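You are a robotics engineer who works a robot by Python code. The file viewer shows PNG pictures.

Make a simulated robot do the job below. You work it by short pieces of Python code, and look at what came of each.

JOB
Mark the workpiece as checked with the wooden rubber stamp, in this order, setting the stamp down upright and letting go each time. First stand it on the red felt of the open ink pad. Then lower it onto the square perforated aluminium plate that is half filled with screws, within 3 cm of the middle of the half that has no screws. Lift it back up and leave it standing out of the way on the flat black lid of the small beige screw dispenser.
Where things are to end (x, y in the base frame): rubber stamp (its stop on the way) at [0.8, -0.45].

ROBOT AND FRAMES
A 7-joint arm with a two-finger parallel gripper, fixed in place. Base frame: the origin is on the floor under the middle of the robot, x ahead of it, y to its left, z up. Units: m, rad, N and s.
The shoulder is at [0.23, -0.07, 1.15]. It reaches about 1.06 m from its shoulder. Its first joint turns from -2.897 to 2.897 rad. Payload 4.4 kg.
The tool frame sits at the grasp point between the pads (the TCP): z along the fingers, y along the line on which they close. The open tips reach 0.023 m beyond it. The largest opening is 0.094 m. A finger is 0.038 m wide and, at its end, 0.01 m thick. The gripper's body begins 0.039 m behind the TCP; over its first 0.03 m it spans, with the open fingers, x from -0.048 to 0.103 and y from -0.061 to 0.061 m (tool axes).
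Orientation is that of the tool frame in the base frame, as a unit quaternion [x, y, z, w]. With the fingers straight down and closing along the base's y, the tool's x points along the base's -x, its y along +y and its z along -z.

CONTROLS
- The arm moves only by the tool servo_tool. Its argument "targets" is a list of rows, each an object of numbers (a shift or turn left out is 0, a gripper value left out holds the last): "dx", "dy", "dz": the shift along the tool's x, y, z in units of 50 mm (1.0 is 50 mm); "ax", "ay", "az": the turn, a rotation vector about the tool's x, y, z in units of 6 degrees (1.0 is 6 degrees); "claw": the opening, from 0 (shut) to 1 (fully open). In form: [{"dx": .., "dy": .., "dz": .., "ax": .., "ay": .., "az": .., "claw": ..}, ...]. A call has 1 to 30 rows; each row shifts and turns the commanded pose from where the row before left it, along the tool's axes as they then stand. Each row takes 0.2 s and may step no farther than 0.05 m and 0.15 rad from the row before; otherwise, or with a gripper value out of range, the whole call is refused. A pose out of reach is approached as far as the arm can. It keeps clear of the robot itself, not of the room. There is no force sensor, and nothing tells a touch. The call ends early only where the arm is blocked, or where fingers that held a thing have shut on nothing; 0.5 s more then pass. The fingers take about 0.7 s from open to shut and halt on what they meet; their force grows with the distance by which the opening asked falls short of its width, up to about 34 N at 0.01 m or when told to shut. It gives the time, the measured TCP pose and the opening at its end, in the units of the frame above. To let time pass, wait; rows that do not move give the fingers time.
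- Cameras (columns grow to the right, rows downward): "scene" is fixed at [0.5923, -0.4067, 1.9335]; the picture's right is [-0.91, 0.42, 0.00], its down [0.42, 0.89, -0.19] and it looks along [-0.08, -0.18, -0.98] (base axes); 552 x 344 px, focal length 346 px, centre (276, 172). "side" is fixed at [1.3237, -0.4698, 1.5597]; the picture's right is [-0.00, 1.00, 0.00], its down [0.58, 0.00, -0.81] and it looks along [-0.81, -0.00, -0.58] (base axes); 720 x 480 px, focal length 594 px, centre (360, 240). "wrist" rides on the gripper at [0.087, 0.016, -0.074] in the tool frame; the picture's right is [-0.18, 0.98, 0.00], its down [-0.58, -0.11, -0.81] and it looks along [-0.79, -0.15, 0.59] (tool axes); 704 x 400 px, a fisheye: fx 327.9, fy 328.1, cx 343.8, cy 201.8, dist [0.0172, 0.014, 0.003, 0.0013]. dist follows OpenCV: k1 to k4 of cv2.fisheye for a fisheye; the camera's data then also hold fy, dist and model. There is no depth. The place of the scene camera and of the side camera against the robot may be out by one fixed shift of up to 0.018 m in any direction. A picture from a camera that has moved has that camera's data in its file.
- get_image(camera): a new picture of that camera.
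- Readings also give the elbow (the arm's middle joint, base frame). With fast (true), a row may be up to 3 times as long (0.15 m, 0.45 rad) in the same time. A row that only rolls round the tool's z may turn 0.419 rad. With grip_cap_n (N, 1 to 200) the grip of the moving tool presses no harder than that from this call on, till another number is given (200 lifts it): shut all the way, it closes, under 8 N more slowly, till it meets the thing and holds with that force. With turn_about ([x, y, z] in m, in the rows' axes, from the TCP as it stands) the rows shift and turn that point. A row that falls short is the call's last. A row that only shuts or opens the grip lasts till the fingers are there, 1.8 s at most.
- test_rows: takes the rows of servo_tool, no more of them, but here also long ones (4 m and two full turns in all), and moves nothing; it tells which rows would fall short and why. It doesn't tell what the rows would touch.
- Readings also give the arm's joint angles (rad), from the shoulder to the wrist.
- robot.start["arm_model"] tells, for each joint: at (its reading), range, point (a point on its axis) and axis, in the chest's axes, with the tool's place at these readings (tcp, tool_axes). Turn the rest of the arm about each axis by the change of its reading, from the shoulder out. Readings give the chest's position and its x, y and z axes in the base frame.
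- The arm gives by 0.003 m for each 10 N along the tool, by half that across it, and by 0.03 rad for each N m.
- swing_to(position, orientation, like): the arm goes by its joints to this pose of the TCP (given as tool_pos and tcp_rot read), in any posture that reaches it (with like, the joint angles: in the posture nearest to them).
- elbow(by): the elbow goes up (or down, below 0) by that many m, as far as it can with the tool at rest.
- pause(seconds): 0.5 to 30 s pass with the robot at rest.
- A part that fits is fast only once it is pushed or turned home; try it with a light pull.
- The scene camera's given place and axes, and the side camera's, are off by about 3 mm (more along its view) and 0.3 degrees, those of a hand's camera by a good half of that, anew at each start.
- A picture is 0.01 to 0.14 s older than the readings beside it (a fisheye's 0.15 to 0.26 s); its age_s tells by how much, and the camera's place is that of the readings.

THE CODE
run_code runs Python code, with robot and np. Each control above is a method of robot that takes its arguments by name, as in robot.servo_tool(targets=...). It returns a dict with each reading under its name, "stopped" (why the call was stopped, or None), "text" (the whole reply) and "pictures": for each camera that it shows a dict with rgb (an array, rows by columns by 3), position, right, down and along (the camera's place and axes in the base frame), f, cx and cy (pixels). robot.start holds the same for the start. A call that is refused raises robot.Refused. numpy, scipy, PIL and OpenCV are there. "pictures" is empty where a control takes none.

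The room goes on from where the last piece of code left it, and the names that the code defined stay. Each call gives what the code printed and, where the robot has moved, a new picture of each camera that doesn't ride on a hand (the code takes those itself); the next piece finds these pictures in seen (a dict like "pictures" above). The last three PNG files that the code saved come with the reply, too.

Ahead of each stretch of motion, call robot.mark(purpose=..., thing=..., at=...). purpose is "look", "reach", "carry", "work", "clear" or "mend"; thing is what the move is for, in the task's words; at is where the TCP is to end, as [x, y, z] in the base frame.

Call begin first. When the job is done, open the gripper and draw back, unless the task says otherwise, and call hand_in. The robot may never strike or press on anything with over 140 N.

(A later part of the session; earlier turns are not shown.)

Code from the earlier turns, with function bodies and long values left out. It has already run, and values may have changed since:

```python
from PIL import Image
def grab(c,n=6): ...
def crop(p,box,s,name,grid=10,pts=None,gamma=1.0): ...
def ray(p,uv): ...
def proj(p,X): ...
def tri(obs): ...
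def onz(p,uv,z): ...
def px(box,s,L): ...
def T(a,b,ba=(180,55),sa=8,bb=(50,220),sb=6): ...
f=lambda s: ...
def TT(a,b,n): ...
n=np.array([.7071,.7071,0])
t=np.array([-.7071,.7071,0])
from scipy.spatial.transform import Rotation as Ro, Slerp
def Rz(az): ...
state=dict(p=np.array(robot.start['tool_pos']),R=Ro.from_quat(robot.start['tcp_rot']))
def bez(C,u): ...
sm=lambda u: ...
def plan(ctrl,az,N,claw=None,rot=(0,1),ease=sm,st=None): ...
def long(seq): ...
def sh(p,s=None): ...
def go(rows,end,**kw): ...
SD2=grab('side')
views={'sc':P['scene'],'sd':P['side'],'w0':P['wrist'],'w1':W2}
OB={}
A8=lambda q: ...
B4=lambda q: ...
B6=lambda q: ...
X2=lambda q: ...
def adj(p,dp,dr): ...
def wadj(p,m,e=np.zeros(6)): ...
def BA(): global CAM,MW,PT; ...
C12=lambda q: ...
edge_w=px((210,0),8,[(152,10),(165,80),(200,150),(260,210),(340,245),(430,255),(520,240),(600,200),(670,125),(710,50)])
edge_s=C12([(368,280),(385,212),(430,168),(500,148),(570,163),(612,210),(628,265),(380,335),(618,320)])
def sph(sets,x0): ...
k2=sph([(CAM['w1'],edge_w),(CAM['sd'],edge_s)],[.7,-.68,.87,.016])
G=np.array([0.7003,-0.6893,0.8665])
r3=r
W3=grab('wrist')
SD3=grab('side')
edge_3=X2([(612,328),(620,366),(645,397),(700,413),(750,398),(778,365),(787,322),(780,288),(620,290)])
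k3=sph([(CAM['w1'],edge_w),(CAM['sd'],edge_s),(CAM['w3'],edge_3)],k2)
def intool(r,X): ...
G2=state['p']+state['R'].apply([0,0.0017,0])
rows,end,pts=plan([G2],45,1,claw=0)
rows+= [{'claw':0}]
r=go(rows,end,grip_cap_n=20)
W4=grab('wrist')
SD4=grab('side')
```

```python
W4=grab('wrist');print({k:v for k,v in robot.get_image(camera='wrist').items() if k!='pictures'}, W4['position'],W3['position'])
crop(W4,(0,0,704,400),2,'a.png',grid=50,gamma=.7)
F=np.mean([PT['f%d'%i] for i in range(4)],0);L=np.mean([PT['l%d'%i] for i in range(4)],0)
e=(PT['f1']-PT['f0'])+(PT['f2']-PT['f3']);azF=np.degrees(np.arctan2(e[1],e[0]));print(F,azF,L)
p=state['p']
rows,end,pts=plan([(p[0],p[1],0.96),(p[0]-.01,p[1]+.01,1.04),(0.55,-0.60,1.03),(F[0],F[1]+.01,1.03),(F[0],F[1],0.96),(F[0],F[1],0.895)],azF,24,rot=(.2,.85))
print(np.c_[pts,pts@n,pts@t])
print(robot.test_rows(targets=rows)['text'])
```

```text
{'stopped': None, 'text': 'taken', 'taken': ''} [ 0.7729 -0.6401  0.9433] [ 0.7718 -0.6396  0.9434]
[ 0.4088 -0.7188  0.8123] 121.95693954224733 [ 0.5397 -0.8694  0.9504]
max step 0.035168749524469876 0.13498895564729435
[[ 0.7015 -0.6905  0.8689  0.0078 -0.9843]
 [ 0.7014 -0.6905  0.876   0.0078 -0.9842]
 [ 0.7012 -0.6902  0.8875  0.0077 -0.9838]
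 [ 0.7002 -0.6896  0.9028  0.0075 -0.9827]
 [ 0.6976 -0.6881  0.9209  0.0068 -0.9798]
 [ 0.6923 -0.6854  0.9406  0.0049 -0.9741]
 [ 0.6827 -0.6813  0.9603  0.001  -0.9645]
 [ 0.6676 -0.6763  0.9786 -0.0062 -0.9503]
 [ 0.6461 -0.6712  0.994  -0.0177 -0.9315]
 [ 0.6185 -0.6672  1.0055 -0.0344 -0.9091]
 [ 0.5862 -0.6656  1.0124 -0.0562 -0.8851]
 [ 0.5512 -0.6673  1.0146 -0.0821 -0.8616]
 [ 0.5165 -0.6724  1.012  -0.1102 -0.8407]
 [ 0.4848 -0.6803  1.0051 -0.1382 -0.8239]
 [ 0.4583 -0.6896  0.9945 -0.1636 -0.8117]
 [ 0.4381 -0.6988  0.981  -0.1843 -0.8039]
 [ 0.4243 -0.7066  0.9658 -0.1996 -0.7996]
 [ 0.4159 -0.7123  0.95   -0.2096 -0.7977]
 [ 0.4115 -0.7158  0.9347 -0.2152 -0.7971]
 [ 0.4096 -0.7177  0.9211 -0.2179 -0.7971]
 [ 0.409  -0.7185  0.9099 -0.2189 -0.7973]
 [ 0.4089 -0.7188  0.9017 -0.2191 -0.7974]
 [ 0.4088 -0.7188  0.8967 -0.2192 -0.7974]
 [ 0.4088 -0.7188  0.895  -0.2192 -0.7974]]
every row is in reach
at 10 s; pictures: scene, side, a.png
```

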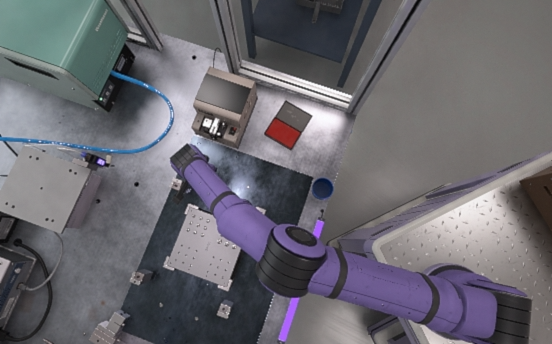

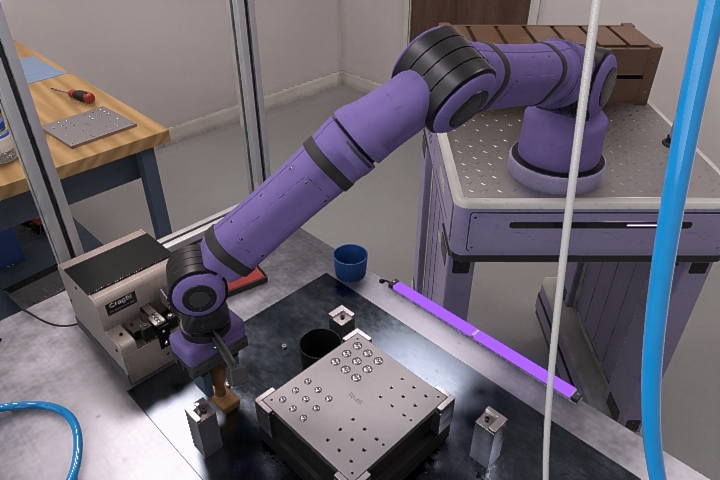

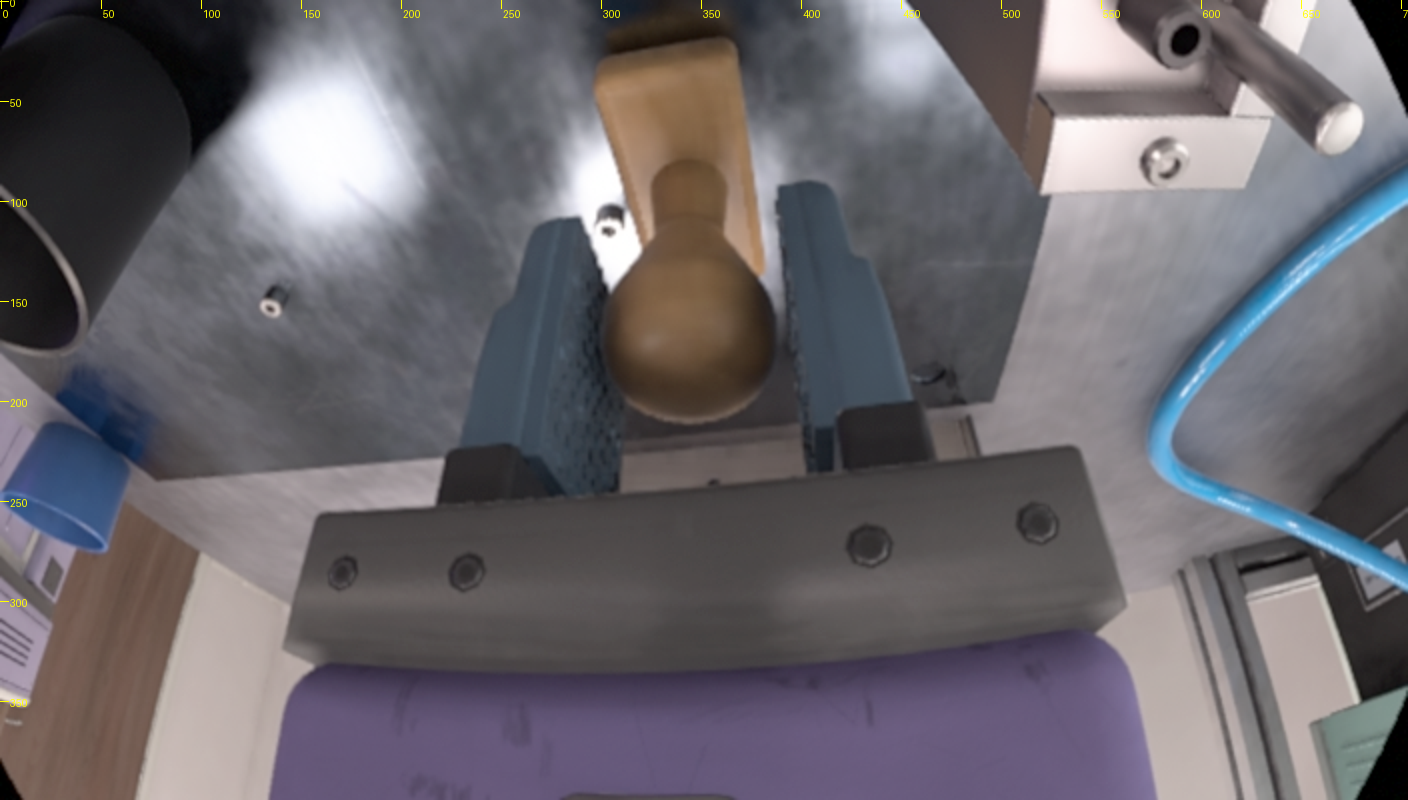

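```python
r4=robot.servo_tool(targets=[{'claw':0}]);print(r4['text'])
W4=grab('wrist',3)
assert 0.027<r4['gripper_width']<0.034
p=state['p']
rows,end,pts=plan([(p[0],p[1],0.95),(p[0]-.01,p[1]+.01,1.02),(0.55,-0.61,1.0),(F[0],F[1]+.01,1.01),(F[0],F[1],0.95),(F[0],F[1],0.893)],azF+.5,22,rot=(.17,.88))
robot.mark(purpose='carry',thing='wooden rubber stamp',at=[float(F[0]),float(F[1]),0.878])
r5=go(rows,end)
W5=grab('wrist');SD5=grab('side')
crop(W5,(0,0,704,400),2,'a.png',grid=50,gamma=.8,pts=[proj(wadj(W5,MW),PT['f%d'%i]) for i in range(4)])
crop(SD5,(170,190,290,310),8,'b.png',gamma=.7)
```

```text
t: 10.8
tool_pos: [0.7017, -0.6907, 0.8683]
tcp_rot: [0.923, 0.385, 0.0, -0.002]
gripper_width: 0.0301
joint angles: [0.668, 1.225, -0.508, 1.148, 0.618, 0.916, 1.089]
elbow: [0.5732, -0.3668, 1.274]
joints allow a turn about the tool's z of: [2.094, -4.887]
chest position: [0.2307, -0.0031, 1.1491]
chest axes: [[1.0, 0.0, -0.0014], [0.0, 1.0, 0.0012], [0.0014, -0.0012, 1.0]]
max step 0.038230340475286034 0.13571327834697391
t: 15.6
tool_pos: [0.4073, -0.7184, 0.894]
tcp_rot: [0.481, 0.877, 0.0, 0.0]
gripper_width: 0.0301
joint angles: [1.175, 0.953, -0.192, 1.599, 0.278, 0.616, -0.511]
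elbow: [0.3778, -0.447, 1.3867]
joints allow a turn about the tool's z of: [4.014, -3.491]
chest position: [0.2303, -0.0034, 1.1492]
chest axes: [[1.0, 0.0, -0.001], [0.0, 1.0, 0.0014], [0.001, -0.0014, 1.0]]
pos err [-0.0015  0.0004  0.001 ] rot err [0.    0.    0.001]
at 16 s; pictures: scene, side, a.png, b.png
```

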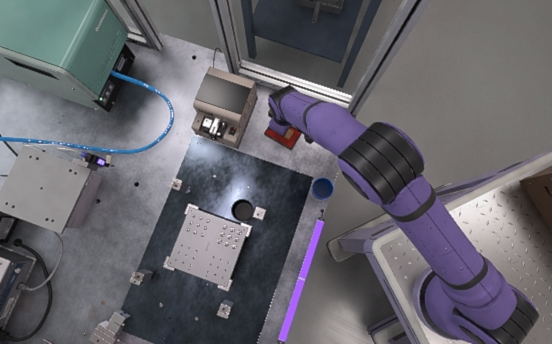

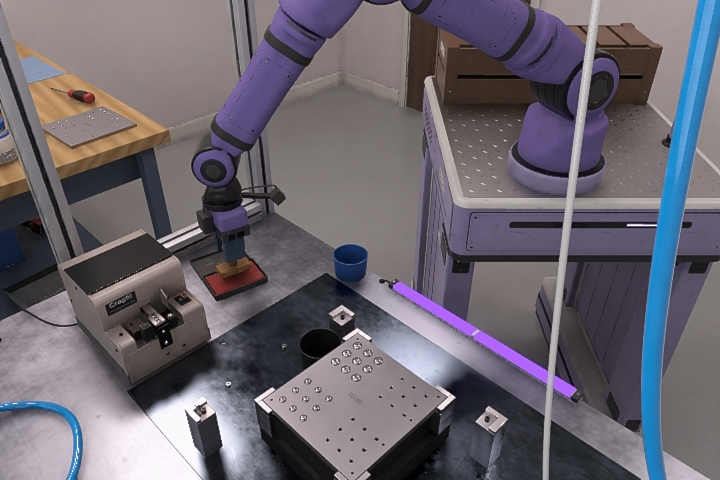

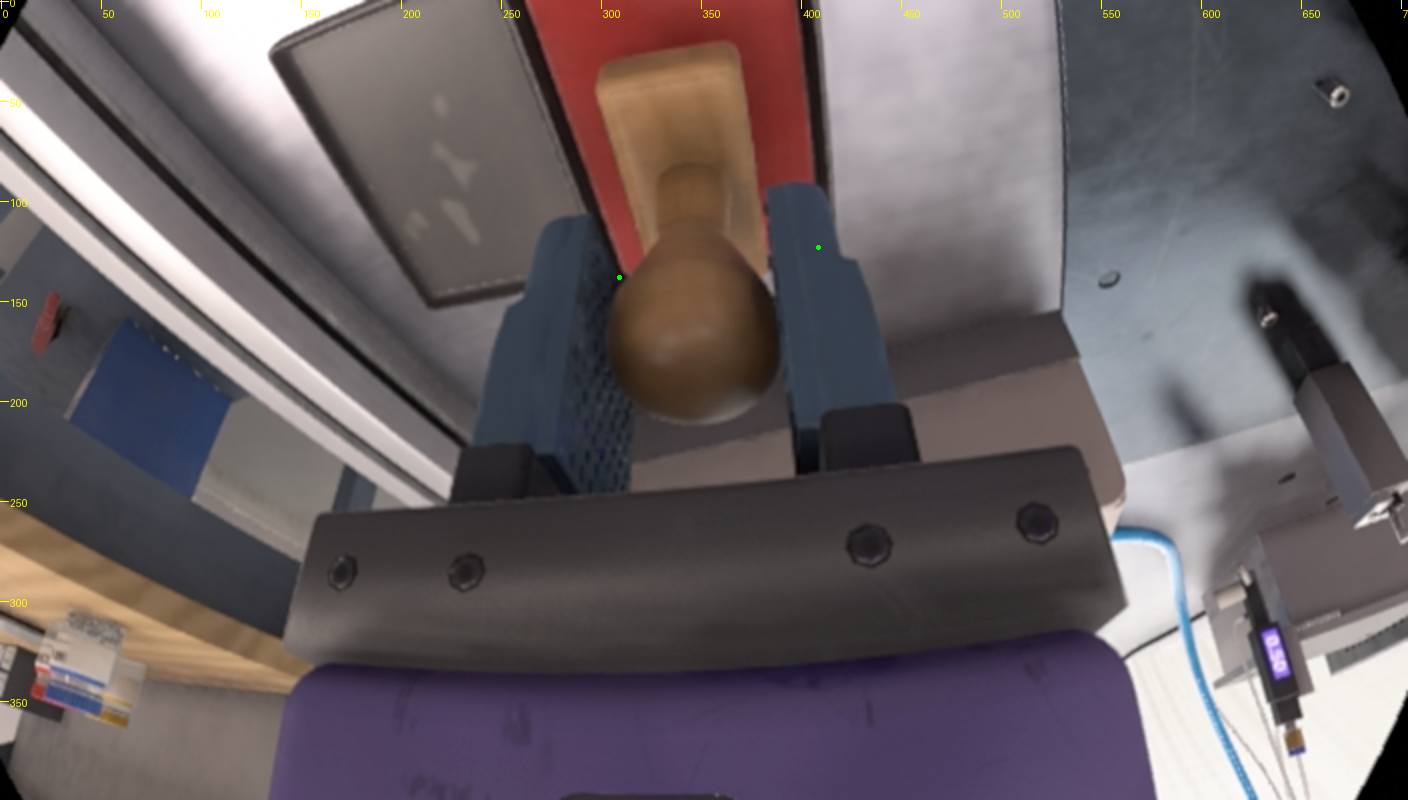

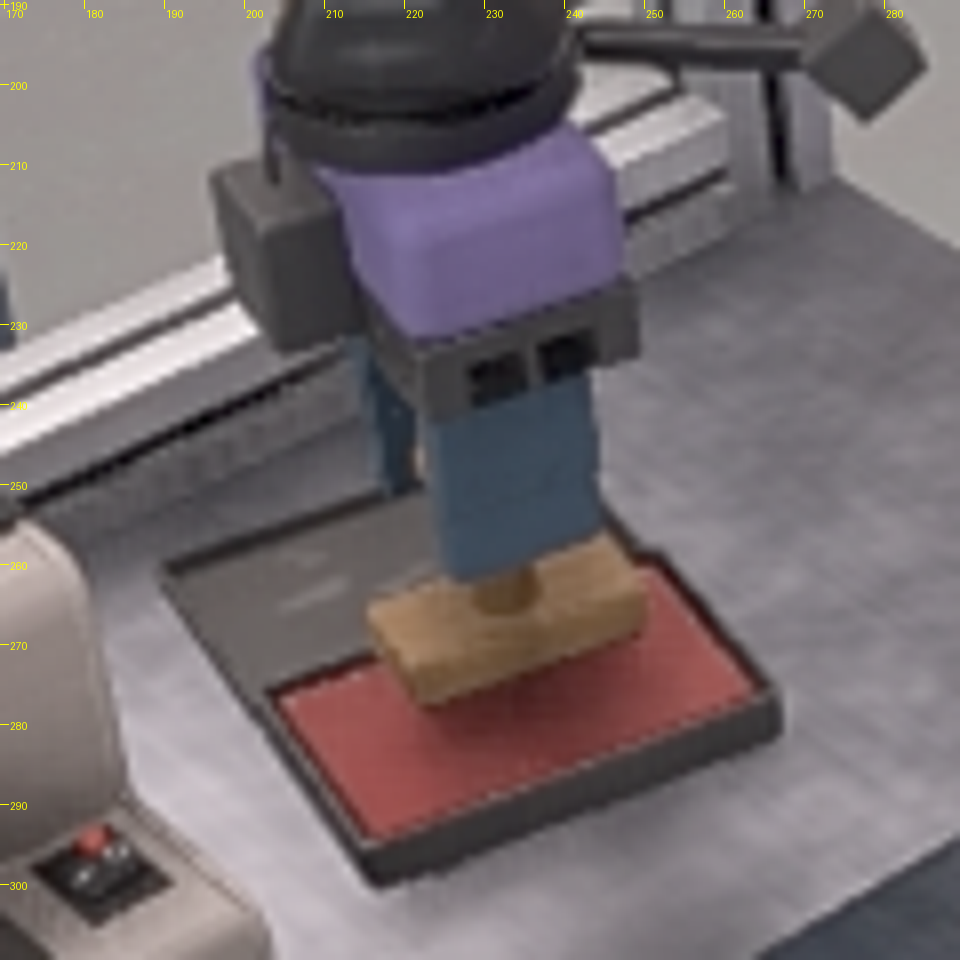

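```python
views['w5']=W5
OB['scr1']['w5']=X2((1339,97));OB['scr0']['w5']=X2((1269,320));OB['m2']['w5']=X2((1108,279))
for i,(a,b,c) in enumerate(zip([(870,453),(908,490),(942,521)],[(957,264),(1022,259),(1080,244)],[(460,220),(456,166),(440,104)])): OB['s%d'%i]={'sc':A8(a),'sd':B6(b),'w5':X2(c)}
BA()
azr=np.radians(azF);ey=np.array([np.sin(azr),-np.cos(azr),0])
for z in (.810,.812,.814,.816):
    print(z,np.array([onz(CAM['w5'],X2(q),z)@ey for q in [(526,2),(625,273),(797,2),(814,180)]]),np.array([onz(CAM['sd'],OB['f%d'%i]['sd'],z)@ey for i in (1,0,2,3)]),np.array([onz(CAM['sc'],OB['f%d'%i]['sc'],z)@ey for i in (1,0,2,3)]))
# stamp block in tool frame, projected on side picture
def fromtool(r,X): return Ro.from_quat(r['tcp_rot']).apply(X)+np.array(r['tool_pos'])
blk=np.array([[x-.0015,y,z] for x in(-.029,.029) for y in(-.014,.014) for z in (.0475,.0655)])
a=crop(SD5,(200,240,275,305),10,'b.png',gamma=.7,pts=proj(CAM['sd'],fromtool(r5,blk)))
b=crop(SD2,(190,360,255,425),10,'b.png',gamma=.7,pts=proj(CAM['sd'],fromtool(r4,blk)))
im=Image.new('RGB',(a.width+b.width,a.height));im.paste(a,(0,0));im.paste(b,(a.width,0));im.save('b.png')
```

```text
[[-0.0099 -0.0024 -0.008 ]
 [-0.0004  0.0003  0.0015]
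 [ 0.0013  0.002  -0.0041]
 [ 0.     -0.0004 -0.0018]
 [ 0.0023 -0.0032 -0.0012]
 [-0.0002  0.0005  0.0005]
 [-0.0001  0.0016 -0.0001]
 [ 0.      0.     -0.    ]
 [ 0.0002 -0.0001  0.0007]
 [ 0.0003  0.0001 -0.0002]
 [-0.0001 -0.0013 -0.0009]
 [-0.0003 -0.0001  0.0003]
 [-0.0004  0.0008  0.0008]
 [ 0.     -0.0001 -0.0001]
 [-0.0002  0.0003  0.0001]] rms 0.17053670320256087
h0 [ 0.6533 -0.4765  0.8892] {'sc': [-0.0, 0.1], 'sd': [0.1, 0.1], 'w0': [-0.2, -0.0]}
h1 [ 0.7718 -0.5957  0.8892] {'sc': [0.2, 0.2], 'sd': [-0.1, 0.0], 'w0': [-0.0, 0.1]}
h2 [ 0.7662 -0.3631  0.8892] {'sc': [-0.0, -0.0], 'sd': [0.0, -0.0], 'w0': [0.0, 0.0]}
h20 [ 0.8679 -0.4834  0.8889] {'sc': [0.1, -0.1], 'sd': [0.1, 0.1], 'w0': [-0.2, 0.1]}
knob0 [ 0.6901 -0.7473  0.8647] {'sc': [-0.2, -0.0], 'sd': [-0.1, -0.3], 'w0': [0.5, -0.2]}
scr1 [ 0.5893 -0.6033  0.8084] {'sc': [0.1, -0.1], 'sd': [-0.3, -0.3], 'w0': [0.1, -0.0], 'w1': [0.0, -0.4], 'w3': [-0.1, 0.2], 'w5': [-0.0, -0.1]}
scr0 [ 0.6734 -0.6839  0.8077] {'sc': [0.4, -0.4], 'sd': [-0.1, 0.0], 'w0': [0.0, 0.7], 'w3': [-0.1, -0.1], 'w5': [-0.2, 0.0]}
mat [ 0.383  -0.5414  0.8024] {'sc': [0.0, -0.1], 'sd': [-0.1, -0.4], 'w1': [-0.2, -0.4], 'w3': [0.2, 0.1]}
d1 [ 0.6016 -0.7703  0.8216] {'sd': [-0.3, 0.0], 'w1': [0.1, -0.5], 'w0': [-0.1, -0.3], 'w3': [-0.1, 0.4]}
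d2 [ 0.6233 -0.7914  0.8246] {'sd': [-0.2, -0.1], 'w1': [-0.1, -0.1], 'w0': [-0.2, 0.1]}
d3 [ 0.6264 -0.7868  0.8533] {'sd': [0.2, 0.4], 'w1': [0.0, 0.2]}
d4 [ 0.6232 -0.7889  0.8742] {'sd': [0.0, 0.5], 'w1': [-0.1, 0.2]}
d5 [ 0.6442 -0.8472  0.889 ] {'sd': [-0.2, -0.2], 'w1': [-0.0, -0.1], 'sc': [0.0, 0.2]}
d6 [ 0.6048 -0.7801  0.8932] {'sd': [0.1, -0.1], 'w1': [0.0, -0.0]}
m1 [ 0.6797 -0.8081  0.804 ] {'sd': [0.1, 0.2], 'w1': [-0.0, 0.1], 'sc': [-0.2, 0.1]}
m2 [ 0.5787 -0.7124  0.8012] {'sd': [0.2, 0.1], 'w1': [-0.1, 0.4], 'w3': [0.3, -0.2], 'w5': [0.1, -0.0]}
f0 [ 0.4077 -0.7784  0.8112] {'sc': [-0.0, -0.0], 'sd': [0.0, 0.0]}
f1 [ 0.3565 -0.6932  0.8141] {'sc': [-0.2, 0.2], 'sd': [0.5, -0.3], 'w1': [0.3, -0.0]}
f2 [ 0.4077 -0.6599  0.813 ] {'sc': [0.1, 0.0], 'sd': [0.1, 0.3], 'w1': [0.0, 0.2]}
f3 [ 0.4611 -0.743   0.811 ] {'sc': [0.1, 0.2], 'sd': [-0.1, -0.0]}
l0 [ 0.5585 -0.9532  0.9482] {'sc': [-0.2, -0.3], 'sd': [0.2, 0.1]}
l1 [ 0.4579 -0.8479  0.9517] {'sc': [-0.2, -0.3], 'sd': [0.2, 0.0]}
l2 [ 0.5175 -0.787   0.9501] {'sc': [-0.2, -0.4], 'sd': [0.2, 0.1]}
l3 [ 0.6215 -0.8894  0.951 ] {'sc': [-0.0, -0.0], 'sd': [0.0, 0.0]}
s0 [ 0.3531 -0.7816  0.8011] {'sc': [0.8, 0.1], 'sd': [-0.1, 0.1], 'w5': [0.1, 0.1]}
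s1 [ 0.3487 -0.7609  0.8009] {'sc': [-0.1, 0.2], 'sd': [-0.4, -0.3], 'w5': [0.0, -0.1]}
s2 [ 0.3403 -0.7415  0.7998] {'sc': [0.3, 0.3], 'sd': [0.2, 0.2], 'w5': [-0.0, 0.1]}
0.81 [-0.0666 -0.0643 -0.0031 -0.0023] [-0.0692 -0.0676 -0.0077 -0.003 ] [-0.0667 -0.0664 -0.004  -0.0027]
0.812 [-0.066  -0.0637 -0.0033 -0.0025] [-0.0667 -0.065  -0.0054 -0.0006] [-0.0661 -0.0658 -0.0035 -0.0022]
0.814 [-0.0654 -0.0632 -0.0036 -0.0028] [-0.0642 -0.0625 -0.003   0.0017] [-0.0654 -0.0651 -0.003  -0.0017]
0.816 [-0.0648 -0.0626 -0.0038 -0.003 ] [-0.0616 -0.06   -0.0007  0.0041] [-0.0648 -0.0645 -0.0025 -0.0012]
at 16 s; pictures: b.png
```

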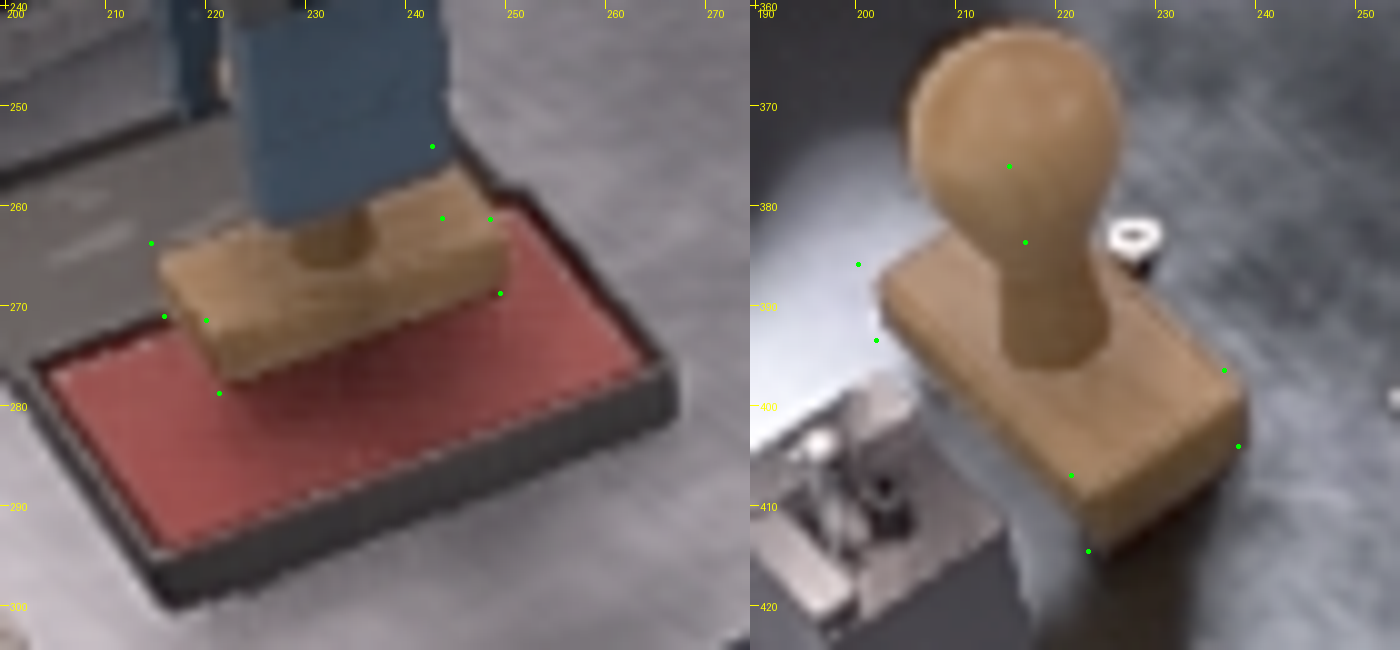

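```python
tg=np.array([F[0]+.0005,F[1],0.8752])
rows,end,pts=plan([tg],azF+.5,5)
robot.mark(purpose='carry',thing='wooden rubber stamp',at=tg.tolist())
r6=go(rows,end)
import time;time.sleep(.3)
W6=grab('wrist');SD6=grab('side')
def pair(A,B,box,s,name,**k):
    a=crop(A,box,s,name,**k);b=crop(B,box,s,name,**k)
    im=Image.new('RGB',(a.width+b.width,a.height));im.paste(a,(0,0));im.paste(b,(a.width,0));im.save(name)
pair(W5,W6,(260,0,430,220),4,'a.png',gamma=.8)
pair(SD5,SD6,(200,235,275,305),9,'b.png',gamma=.7)
print(W5['position'],W6['position'])
```

```text
max step 0.005502672135137906 1.833932377923993e-67
t: 16.8
tool_pos: [0.4084, -0.718, 0.8796]
tcp_rot: [0.481, 0.877, 0.001, 0.001]
gripper_width: 0.0301
joint angles: [1.18, 0.977, -0.185, 1.59, 0.283, 0.6, -0.515]
elbow: [0.377, -0.4509, 1.3757]
joints allow a turn about the tool's z of: [4.014, -3.491]
chest position: [0.2318, -0.0014, 1.149]
chest axes: [[1.0, 0.0, -0.0009], [0.0, 1.0, 0.0011], [0.0009, -0.0011, 1.0]]
pos err [-0.0009  0.0008  0.0044] rot err [ 0.0008 -0.0027  0.001 ]
[ 0.3746 -0.6371  0.9676] [ 0.3754 -0.6363  0.953 ]
at 17 s; pictures: scene, side, a.png, b.png
```

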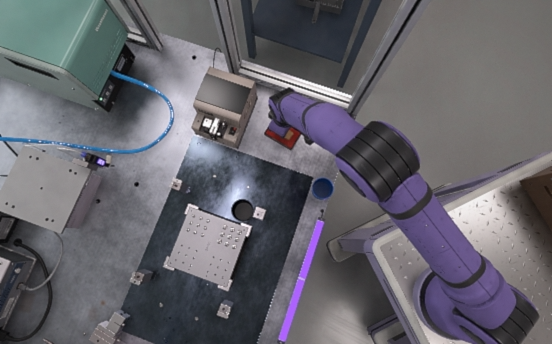

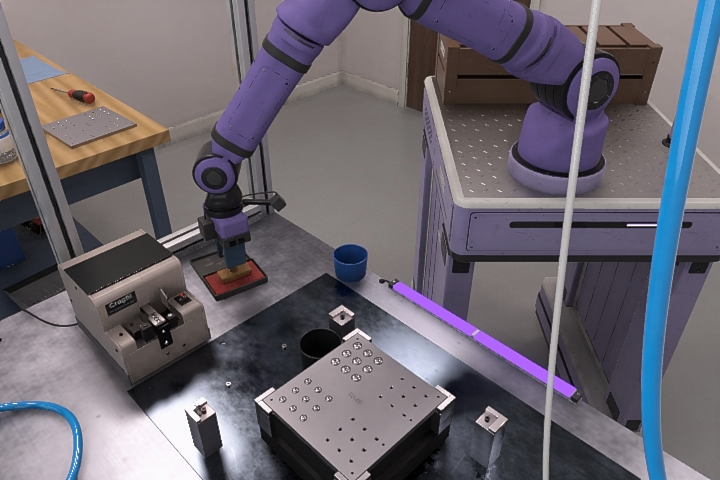

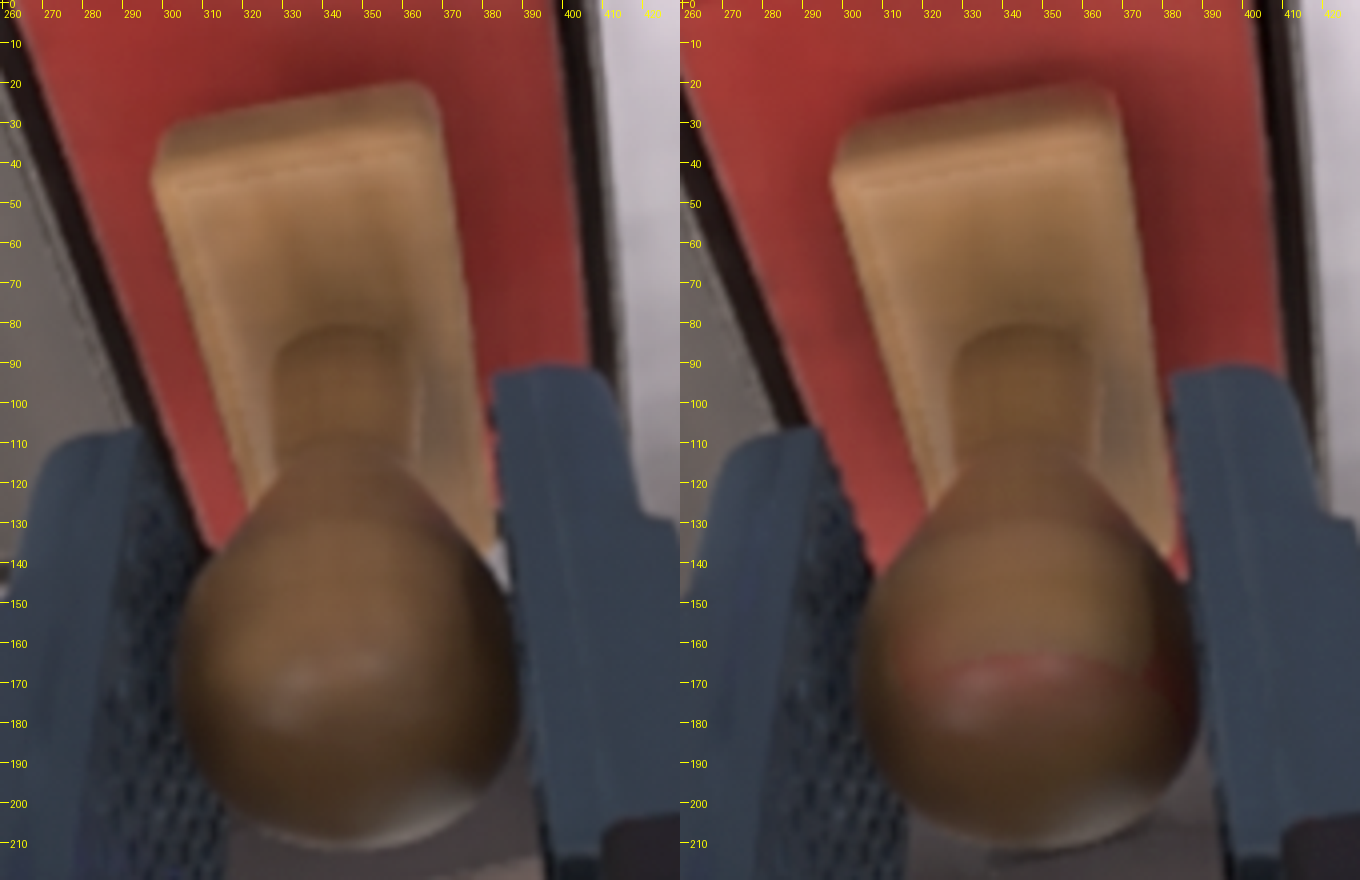

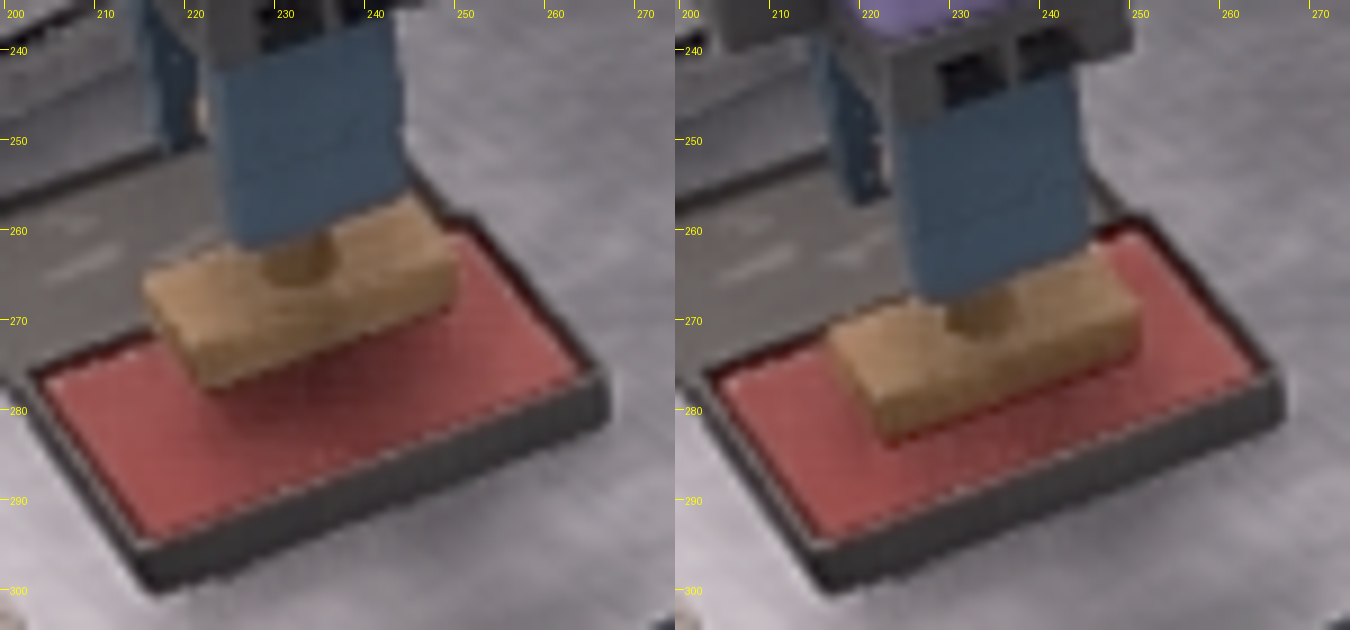

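```python
tg=state['p']+np.array([0,0,.003])
rows,end,pts=plan([tg],azF+.5,1,claw=.75)
robot.mark(purpose='clear',thing='wooden rubber stamp',at=tg.tolist())
r7=go(rows+[{'claw':.75}],end)
r7=robot.pause(seconds=1.5);print(r7['text'])
W7=grab('wrist');SD7=grab('side')
pair(W6,W7,(210,0,490,240),3,'a.png',gamma=.8,grid=20)
pair(SD6,SD7,(195,230,275,305),9,'b.png',gamma=.7)
```

```text
max step 0.0030000000000000027 1.1102230246251568e-16
t: 17.4
tool_pos: [0.4098, -0.7184, 0.8773]
tcp_rot: [0.481, 0.877, 0.001, 0.0]
gripper_width: 0.0702
joint angles: [1.176, 0.981, -0.187, 1.588, 0.281, 0.599, -0.511]
elbow: [0.3796, -0.452, 1.3738]
joints allow a turn about the tool's z of: [4.014, -3.491]
chest position: [0.232, -0.0019, 1.149]
chest axes: [[1.0, 0.0, -0.0011], [0.0, 1.0, 0.0014], [0.0011, -0.0014, 1.0]]
pos err [ 0.0005  0.0004 -0.0009] rot err [ 0.0018 -0.001   0.001 ]
t: 18.9
tool_pos: [0.4099, -0.7184, 0.8777]
tcp_rot: [0.481, 0.877, 0.0, 0.0]
gripper_width: 0.0702
joint angles: [1.176, 0.979, -0.187, 1.588, 0.281, 0.599, -0.511]
elbow: [0.3798, -0.4526, 1.3772]
chest position: [0.232, -0.0018, 1.149]
chest axes: [[1.0, 0.0, -0.0011], [0.0, 1.0, 0.0014], [0.0011, -0.0014, 1.0]]
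at 19 s; pictures: scene, side, a.png, b.png
```

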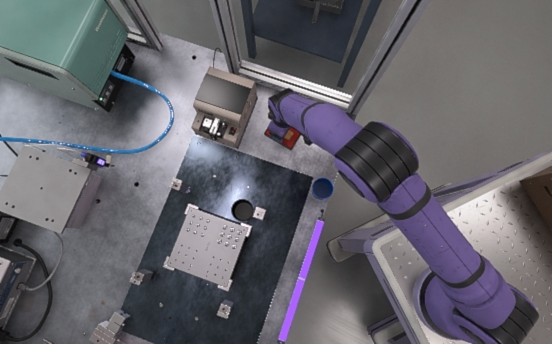

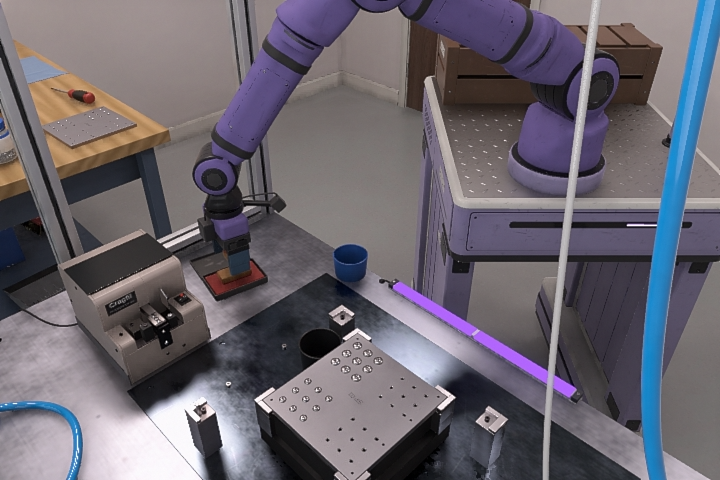

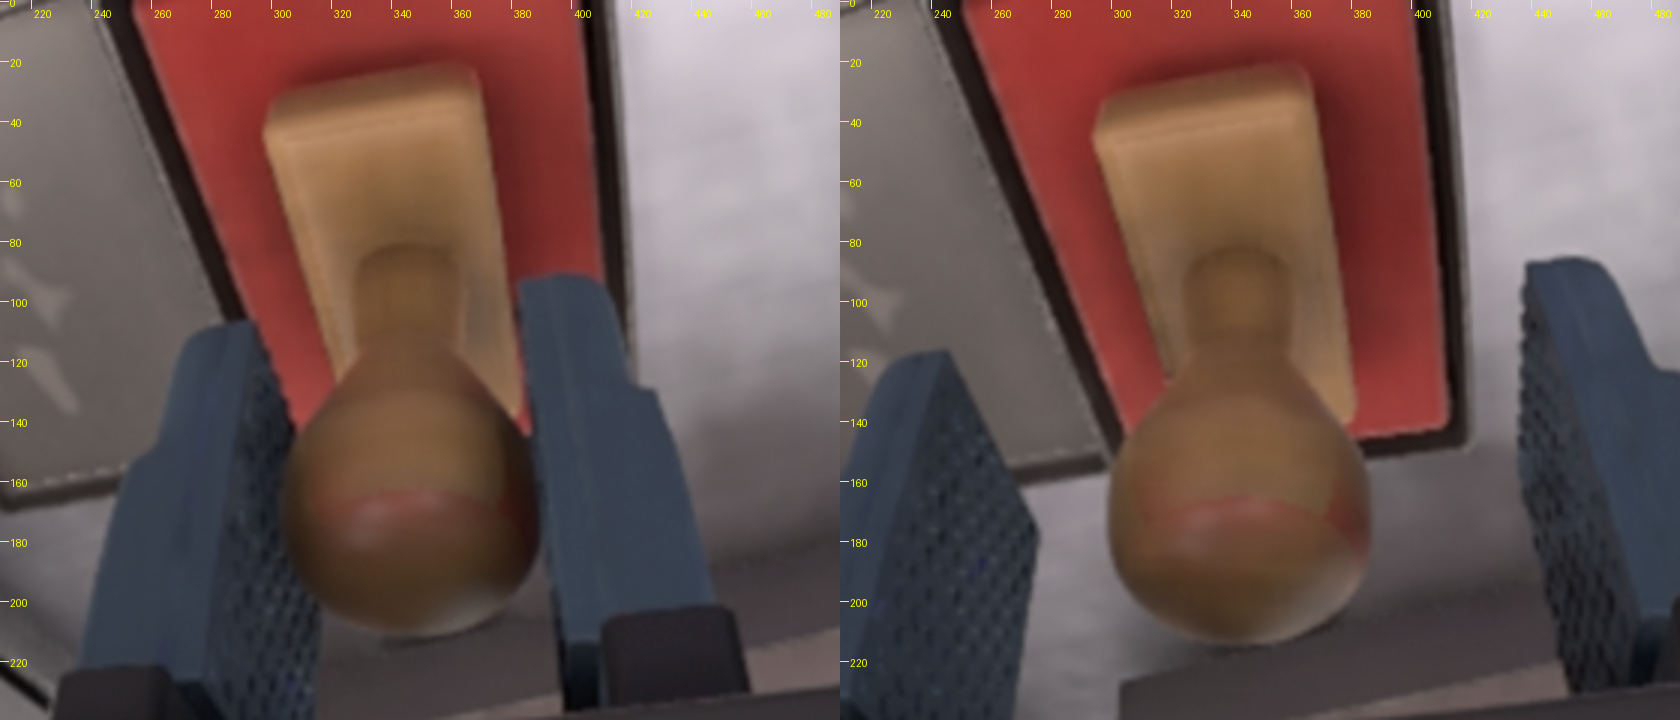

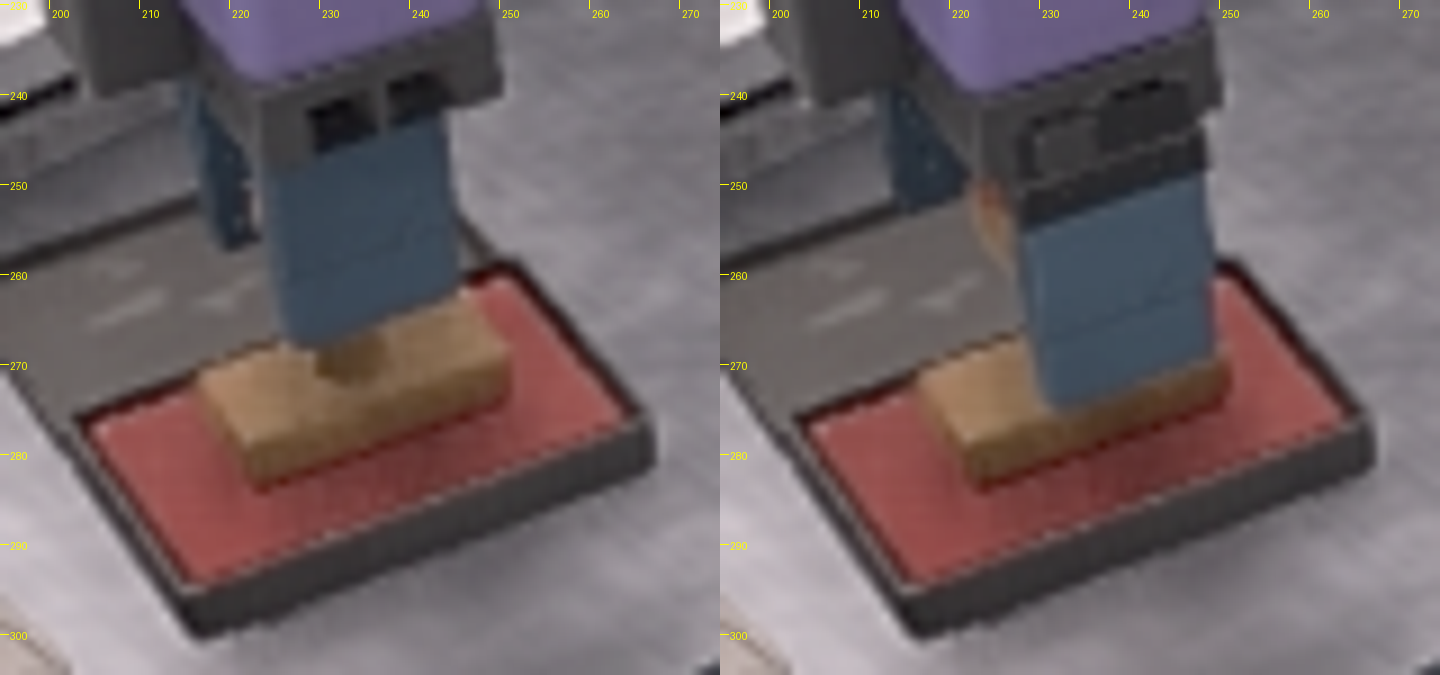

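```python
def regrip(dy,az,dx=0):
    g=state['p']+state['R'].apply([dx,dy,0])
    rows,end,pts=plan([g],az,1,claw=0)
    robot.mark(purpose='reach',thing='wooden rubber stamp',at=g.tolist())
    r=go(rows+[{'claw':0}]*4,end)
    if r['gripper_width']>0.0315:
        r=robot.servo_tool(targets=[{'claw':0}]*2);print(r['text'])
    assert 0.027<r['gripper_width']<0.033
    return r
r8=regrip(-0.0014,azF+.5)
cen=(PT['h1']+PT['h2'])/2;u=PT['h2']-PT['h0'];u/=np.linalg.norm(u);M=cen+.045*u;print('middle',M)
p=state['p']
rows,end,pts=plan([(p[0],p[1],0.96),(p[0]+.01,p[1]+.01,1.04),(0.60,-0.58,1.06),(M[0]-.01,M[1]-.01,1.07),(M[0],M[1],1.02),(M[0],M[1],0.970)],135,23,rot=(.15,.88))
print(pts)
robot.mark(purpose='carry',thing='wooden rubber stamp',at=[float(M[0]),float(M[1]),0.954])
r9=go(rows,end)
time.sleep(.3)
W9=grab('wrist');SD9=grab('side')
crop(W9,(0,0,704,400),2,'a.png',grid=50,gamma=1,pts=[proj(wadj(W9,MW),PT['h%d'%i]) for i in range(21)])
crop(SD9,(260,300,470,480),5,'b.png',gamma=.8)
```

```text
max step 0.0014000000000000334 0.0
t: 20.3
tool_pos: [0.4071, -0.7187, 0.8784]
tcp_rot: [0.482, 0.876, 0.002, -0.001]
gripper_width: 0.0306
joint angles: [1.178, 0.981, -0.187, 1.585, 0.281, 0.604, -0.513]
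elbow: [0.381, -0.452, 1.3783]
joints allow a turn about the tool's z of: [4.014, -3.491]
chest position: [0.232, -0.0018, 1.149]
chest axes: [[1.0, 0.0, -0.0011], [0.0, 1.0, 0.0014], [0.0011, -0.0014, 1.0]]
pos err [-0.0011  0.0009  0.0002] rot err [ 0.0045 -0.0002 -0.0017]
middle [ 0.8007 -0.4475  0.8892]
max step 0.05948123899862748 0.02040848817141435
[[ 0.4082 -0.7196  0.8805]
 [ 0.4082 -0.7195  0.8873]
 [ 0.4086 -0.7192  0.8984]
 [ 0.4101 -0.718   0.9134]
 [ 0.4139 -0.7151  0.9315]
 [ 0.422  -0.7091  0.9517]
 [ 0.4366 -0.6985  0.9726]
 [ 0.4595 -0.6822  0.9928]
 [ 0.4916 -0.6595  1.011 ]
 [ 0.5321 -0.6313  1.0258]
 [ 0.5787 -0.5992  1.0366]
 [ 0.6275 -0.5657  1.0428]
 [ 0.6743 -0.5338  1.0442]
 [ 0.7153 -0.506   1.0413]
 [ 0.748  -0.4838  1.0345]
 [ 0.7715 -0.4679  1.0249]
 [ 0.7865 -0.4576  1.0137]
 [ 0.7948 -0.4518  1.0022]
 [ 0.7988 -0.449   0.9914]
 [ 0.8002 -0.4479  0.9823]
 [ 0.8006 -0.4476  0.9756]
 [ 0.8007 -0.4475  0.9714]
 [ 0.8007 -0.4475  0.97  ]]
Traceback (most recent call last):
  File "code18", line 17, in <module>
    r9=go(rows,end)
  File "code7", line 3, in go
    r=robot.servo_tool(targets=rows,**kw)
Refused: row 10 steps farther than a row can; nothing moved
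at 20 s; pictures: scene, side
```

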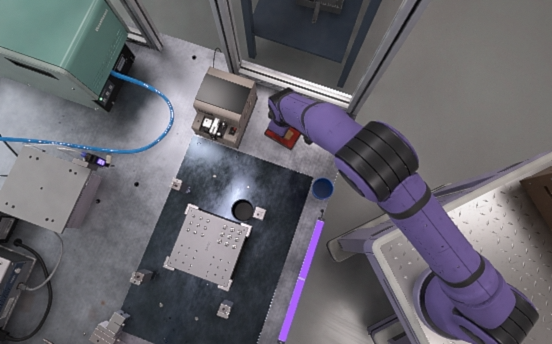

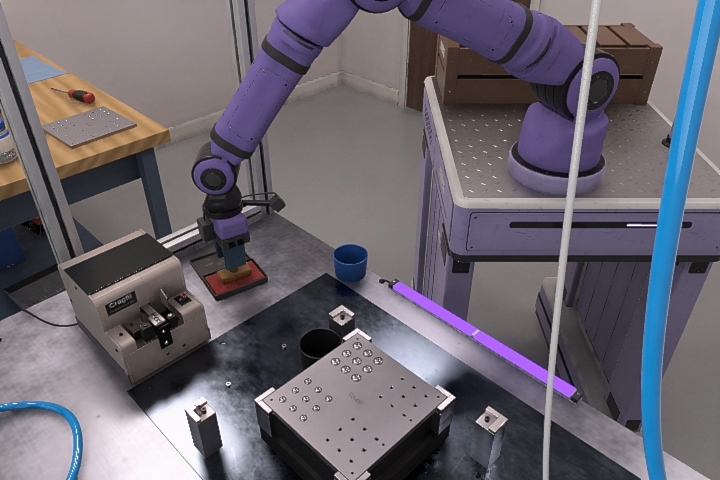

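```python
def arc_ease(ctrl,w=.6):
    U=np.linspace(0,1,400);Q=np.array([bez([state['p']]+list(ctrl),u) for u in U])
    s=np.r_[0,np.cumsum(np.linalg.norm(np.diff(Q,axis=0),axis=1))];s=w*s/s[-1]+(1-w)*U
    return lambda u:float(np.interp(sm(u),s,U))
ctrl=[(p[0],p[1],0.96),(p[0]+.01,p[1]+.01,1.04),(0.60,-0.58,1.05),(M[0]-.01,M[1]-.01,1.06),(M[0],M[1],1.02),(M[0],M[1],0.970)]
rows,end,pts=plan(ctrl,135,25,rot=(.15,.88),ease=arc_ease(ctrl))
robot.mark(purpose='carry',thing='wooden rubber stamp',at=[float(M[0]),float(M[1]),0.954])
r9=go(rows,end)
time.sleep(.3)
W9=grab('wrist');SD9=grab('side')
crop(W9,(0,0,704,400),2,'a.png',grid=50,gamma=1,pts=[proj(wadj(W9,MW),PT['h%d'%i]) for i in range(21)])
crop(SD9,(260,300,470,480),5,'b.png',gamma=.8)
```

```text
max step 0.04265708236496971 0.018780018901001148
t: 25.7
tool_pos: [0.8004, -0.4468, 0.9729]
tcp_rot: [0.382, 0.924, 0.0, -0.001]
gripper_width: 0.0301
joint angles: [0.461, 0.845, -0.183, 1.574, 0.202, 0.74, 0.052]
elbow: [0.5625, -0.243, 1.4265]
joints allow a turn about the tool's z of: [3.491, -3.84]
chest position: [0.2327, 0.0, 1.1497]
chest axes: [[1.0, 0.0, -0.0015], [0.0, 1.0, 0.0009], [0.0015, -0.0009, 1.0]]
pos err [-0.0003  0.0007  0.0029] rot err [0.0008 0.0018 0.0014]
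at 26 s; pictures: scene, side, a.png, b.png
```

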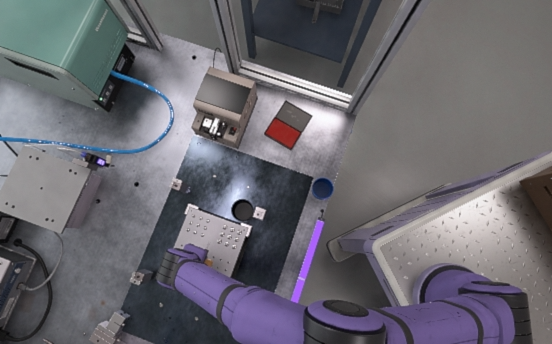

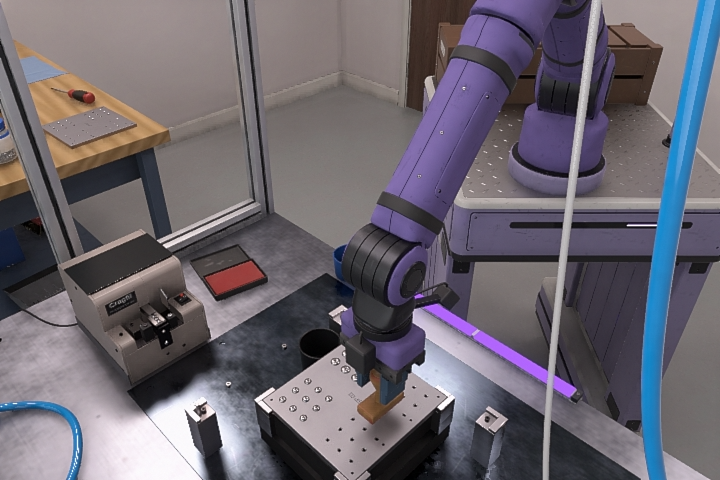

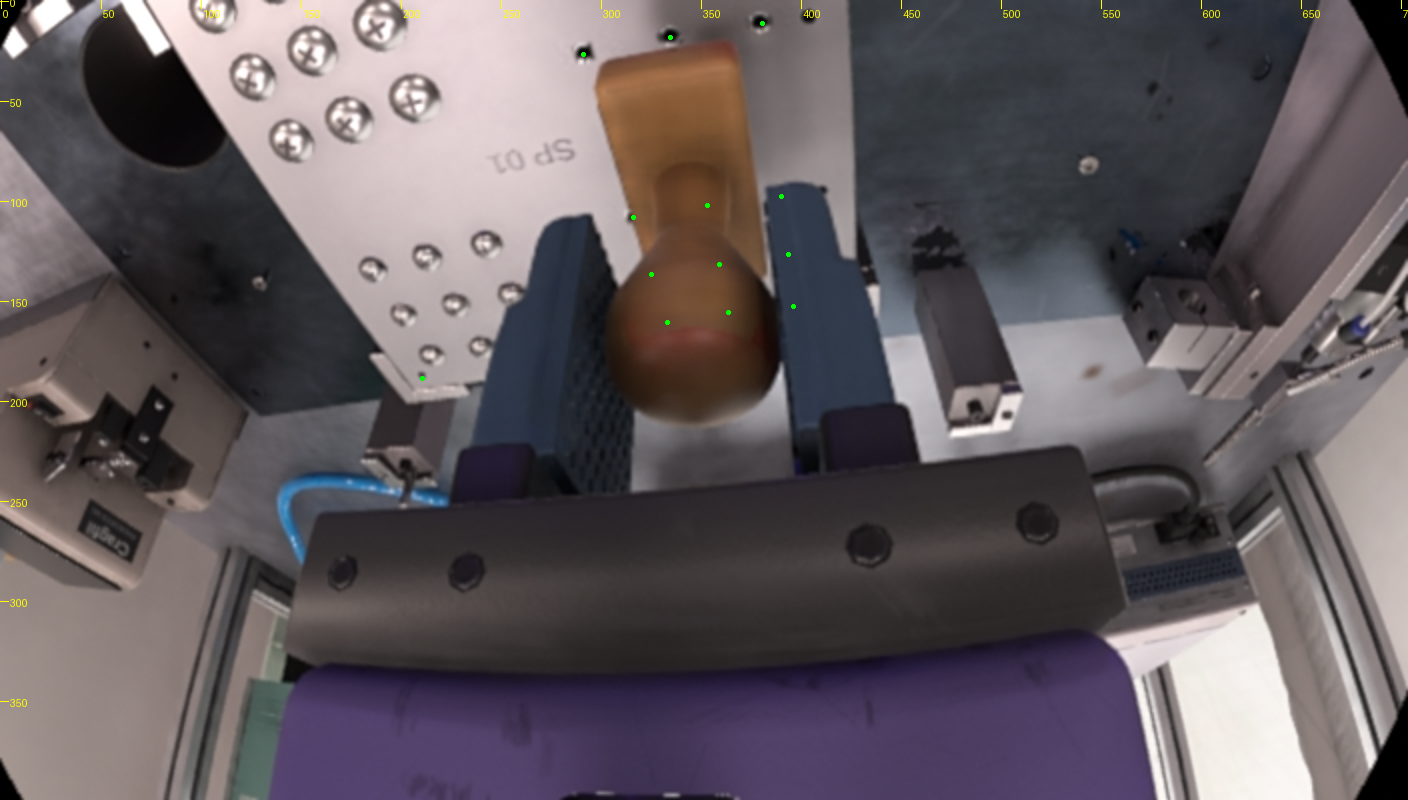

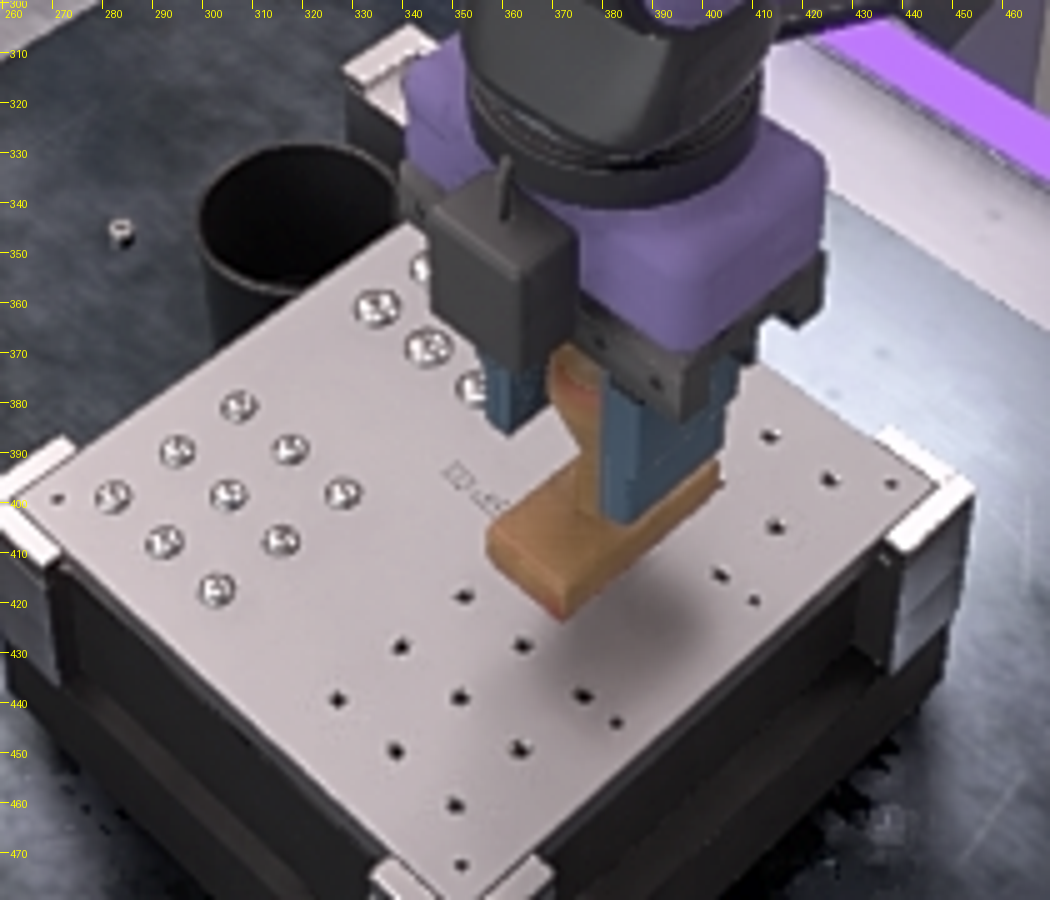

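```python
tg=np.array([M[0]-.0003,M[1]-.0005,0.9512])
rows,end,pts=plan([tg],135,5)
robot.mark(purpose='carry',thing='wooden rubber stamp',at=tg.tolist())
r10=go(rows,end)
time.sleep(.3)
W10=grab('wrist');SD10=grab('side')
pair(W9,W10,(260,0,430,220),4,'a.png',gamma=.8)
pair(SD9,SD10,(335,365,425,455),8,'b.png',gamma=.9)
print(W9['position'],W10['position'])
```

```text
max step 0.005812313125169217 1.1102230246251563e-16
t: 26.9
tool_pos: [0.8006, -0.4449, 0.9546]
tcp_rot: [0.382, 0.924, 0.001, 0.0]
gripper_width: 0.0301
joint angles: [0.466, 0.871, -0.176, 1.574, 0.208, 0.714, 0.047]
elbow: [0.5679, -0.2493, 1.4187]
joints allow a turn about the tool's z of: [3.491, -3.84]
chest position: [0.2327, 0.0001, 1.1497]
chest axes: [[1.0, 0.0, -0.0014], [0.0, 1.0, 0.0008], [0.0014, -0.0008, 1.0]]
pos err [0.0002 0.0031 0.0034] rot err [ 0.0018 -0.0008  0.0014]
[ 0.7495 -0.3736  1.046 ] [ 0.75   -0.373   1.0279]
at 27 s; pictures: scene, side, a.png, b.png
```

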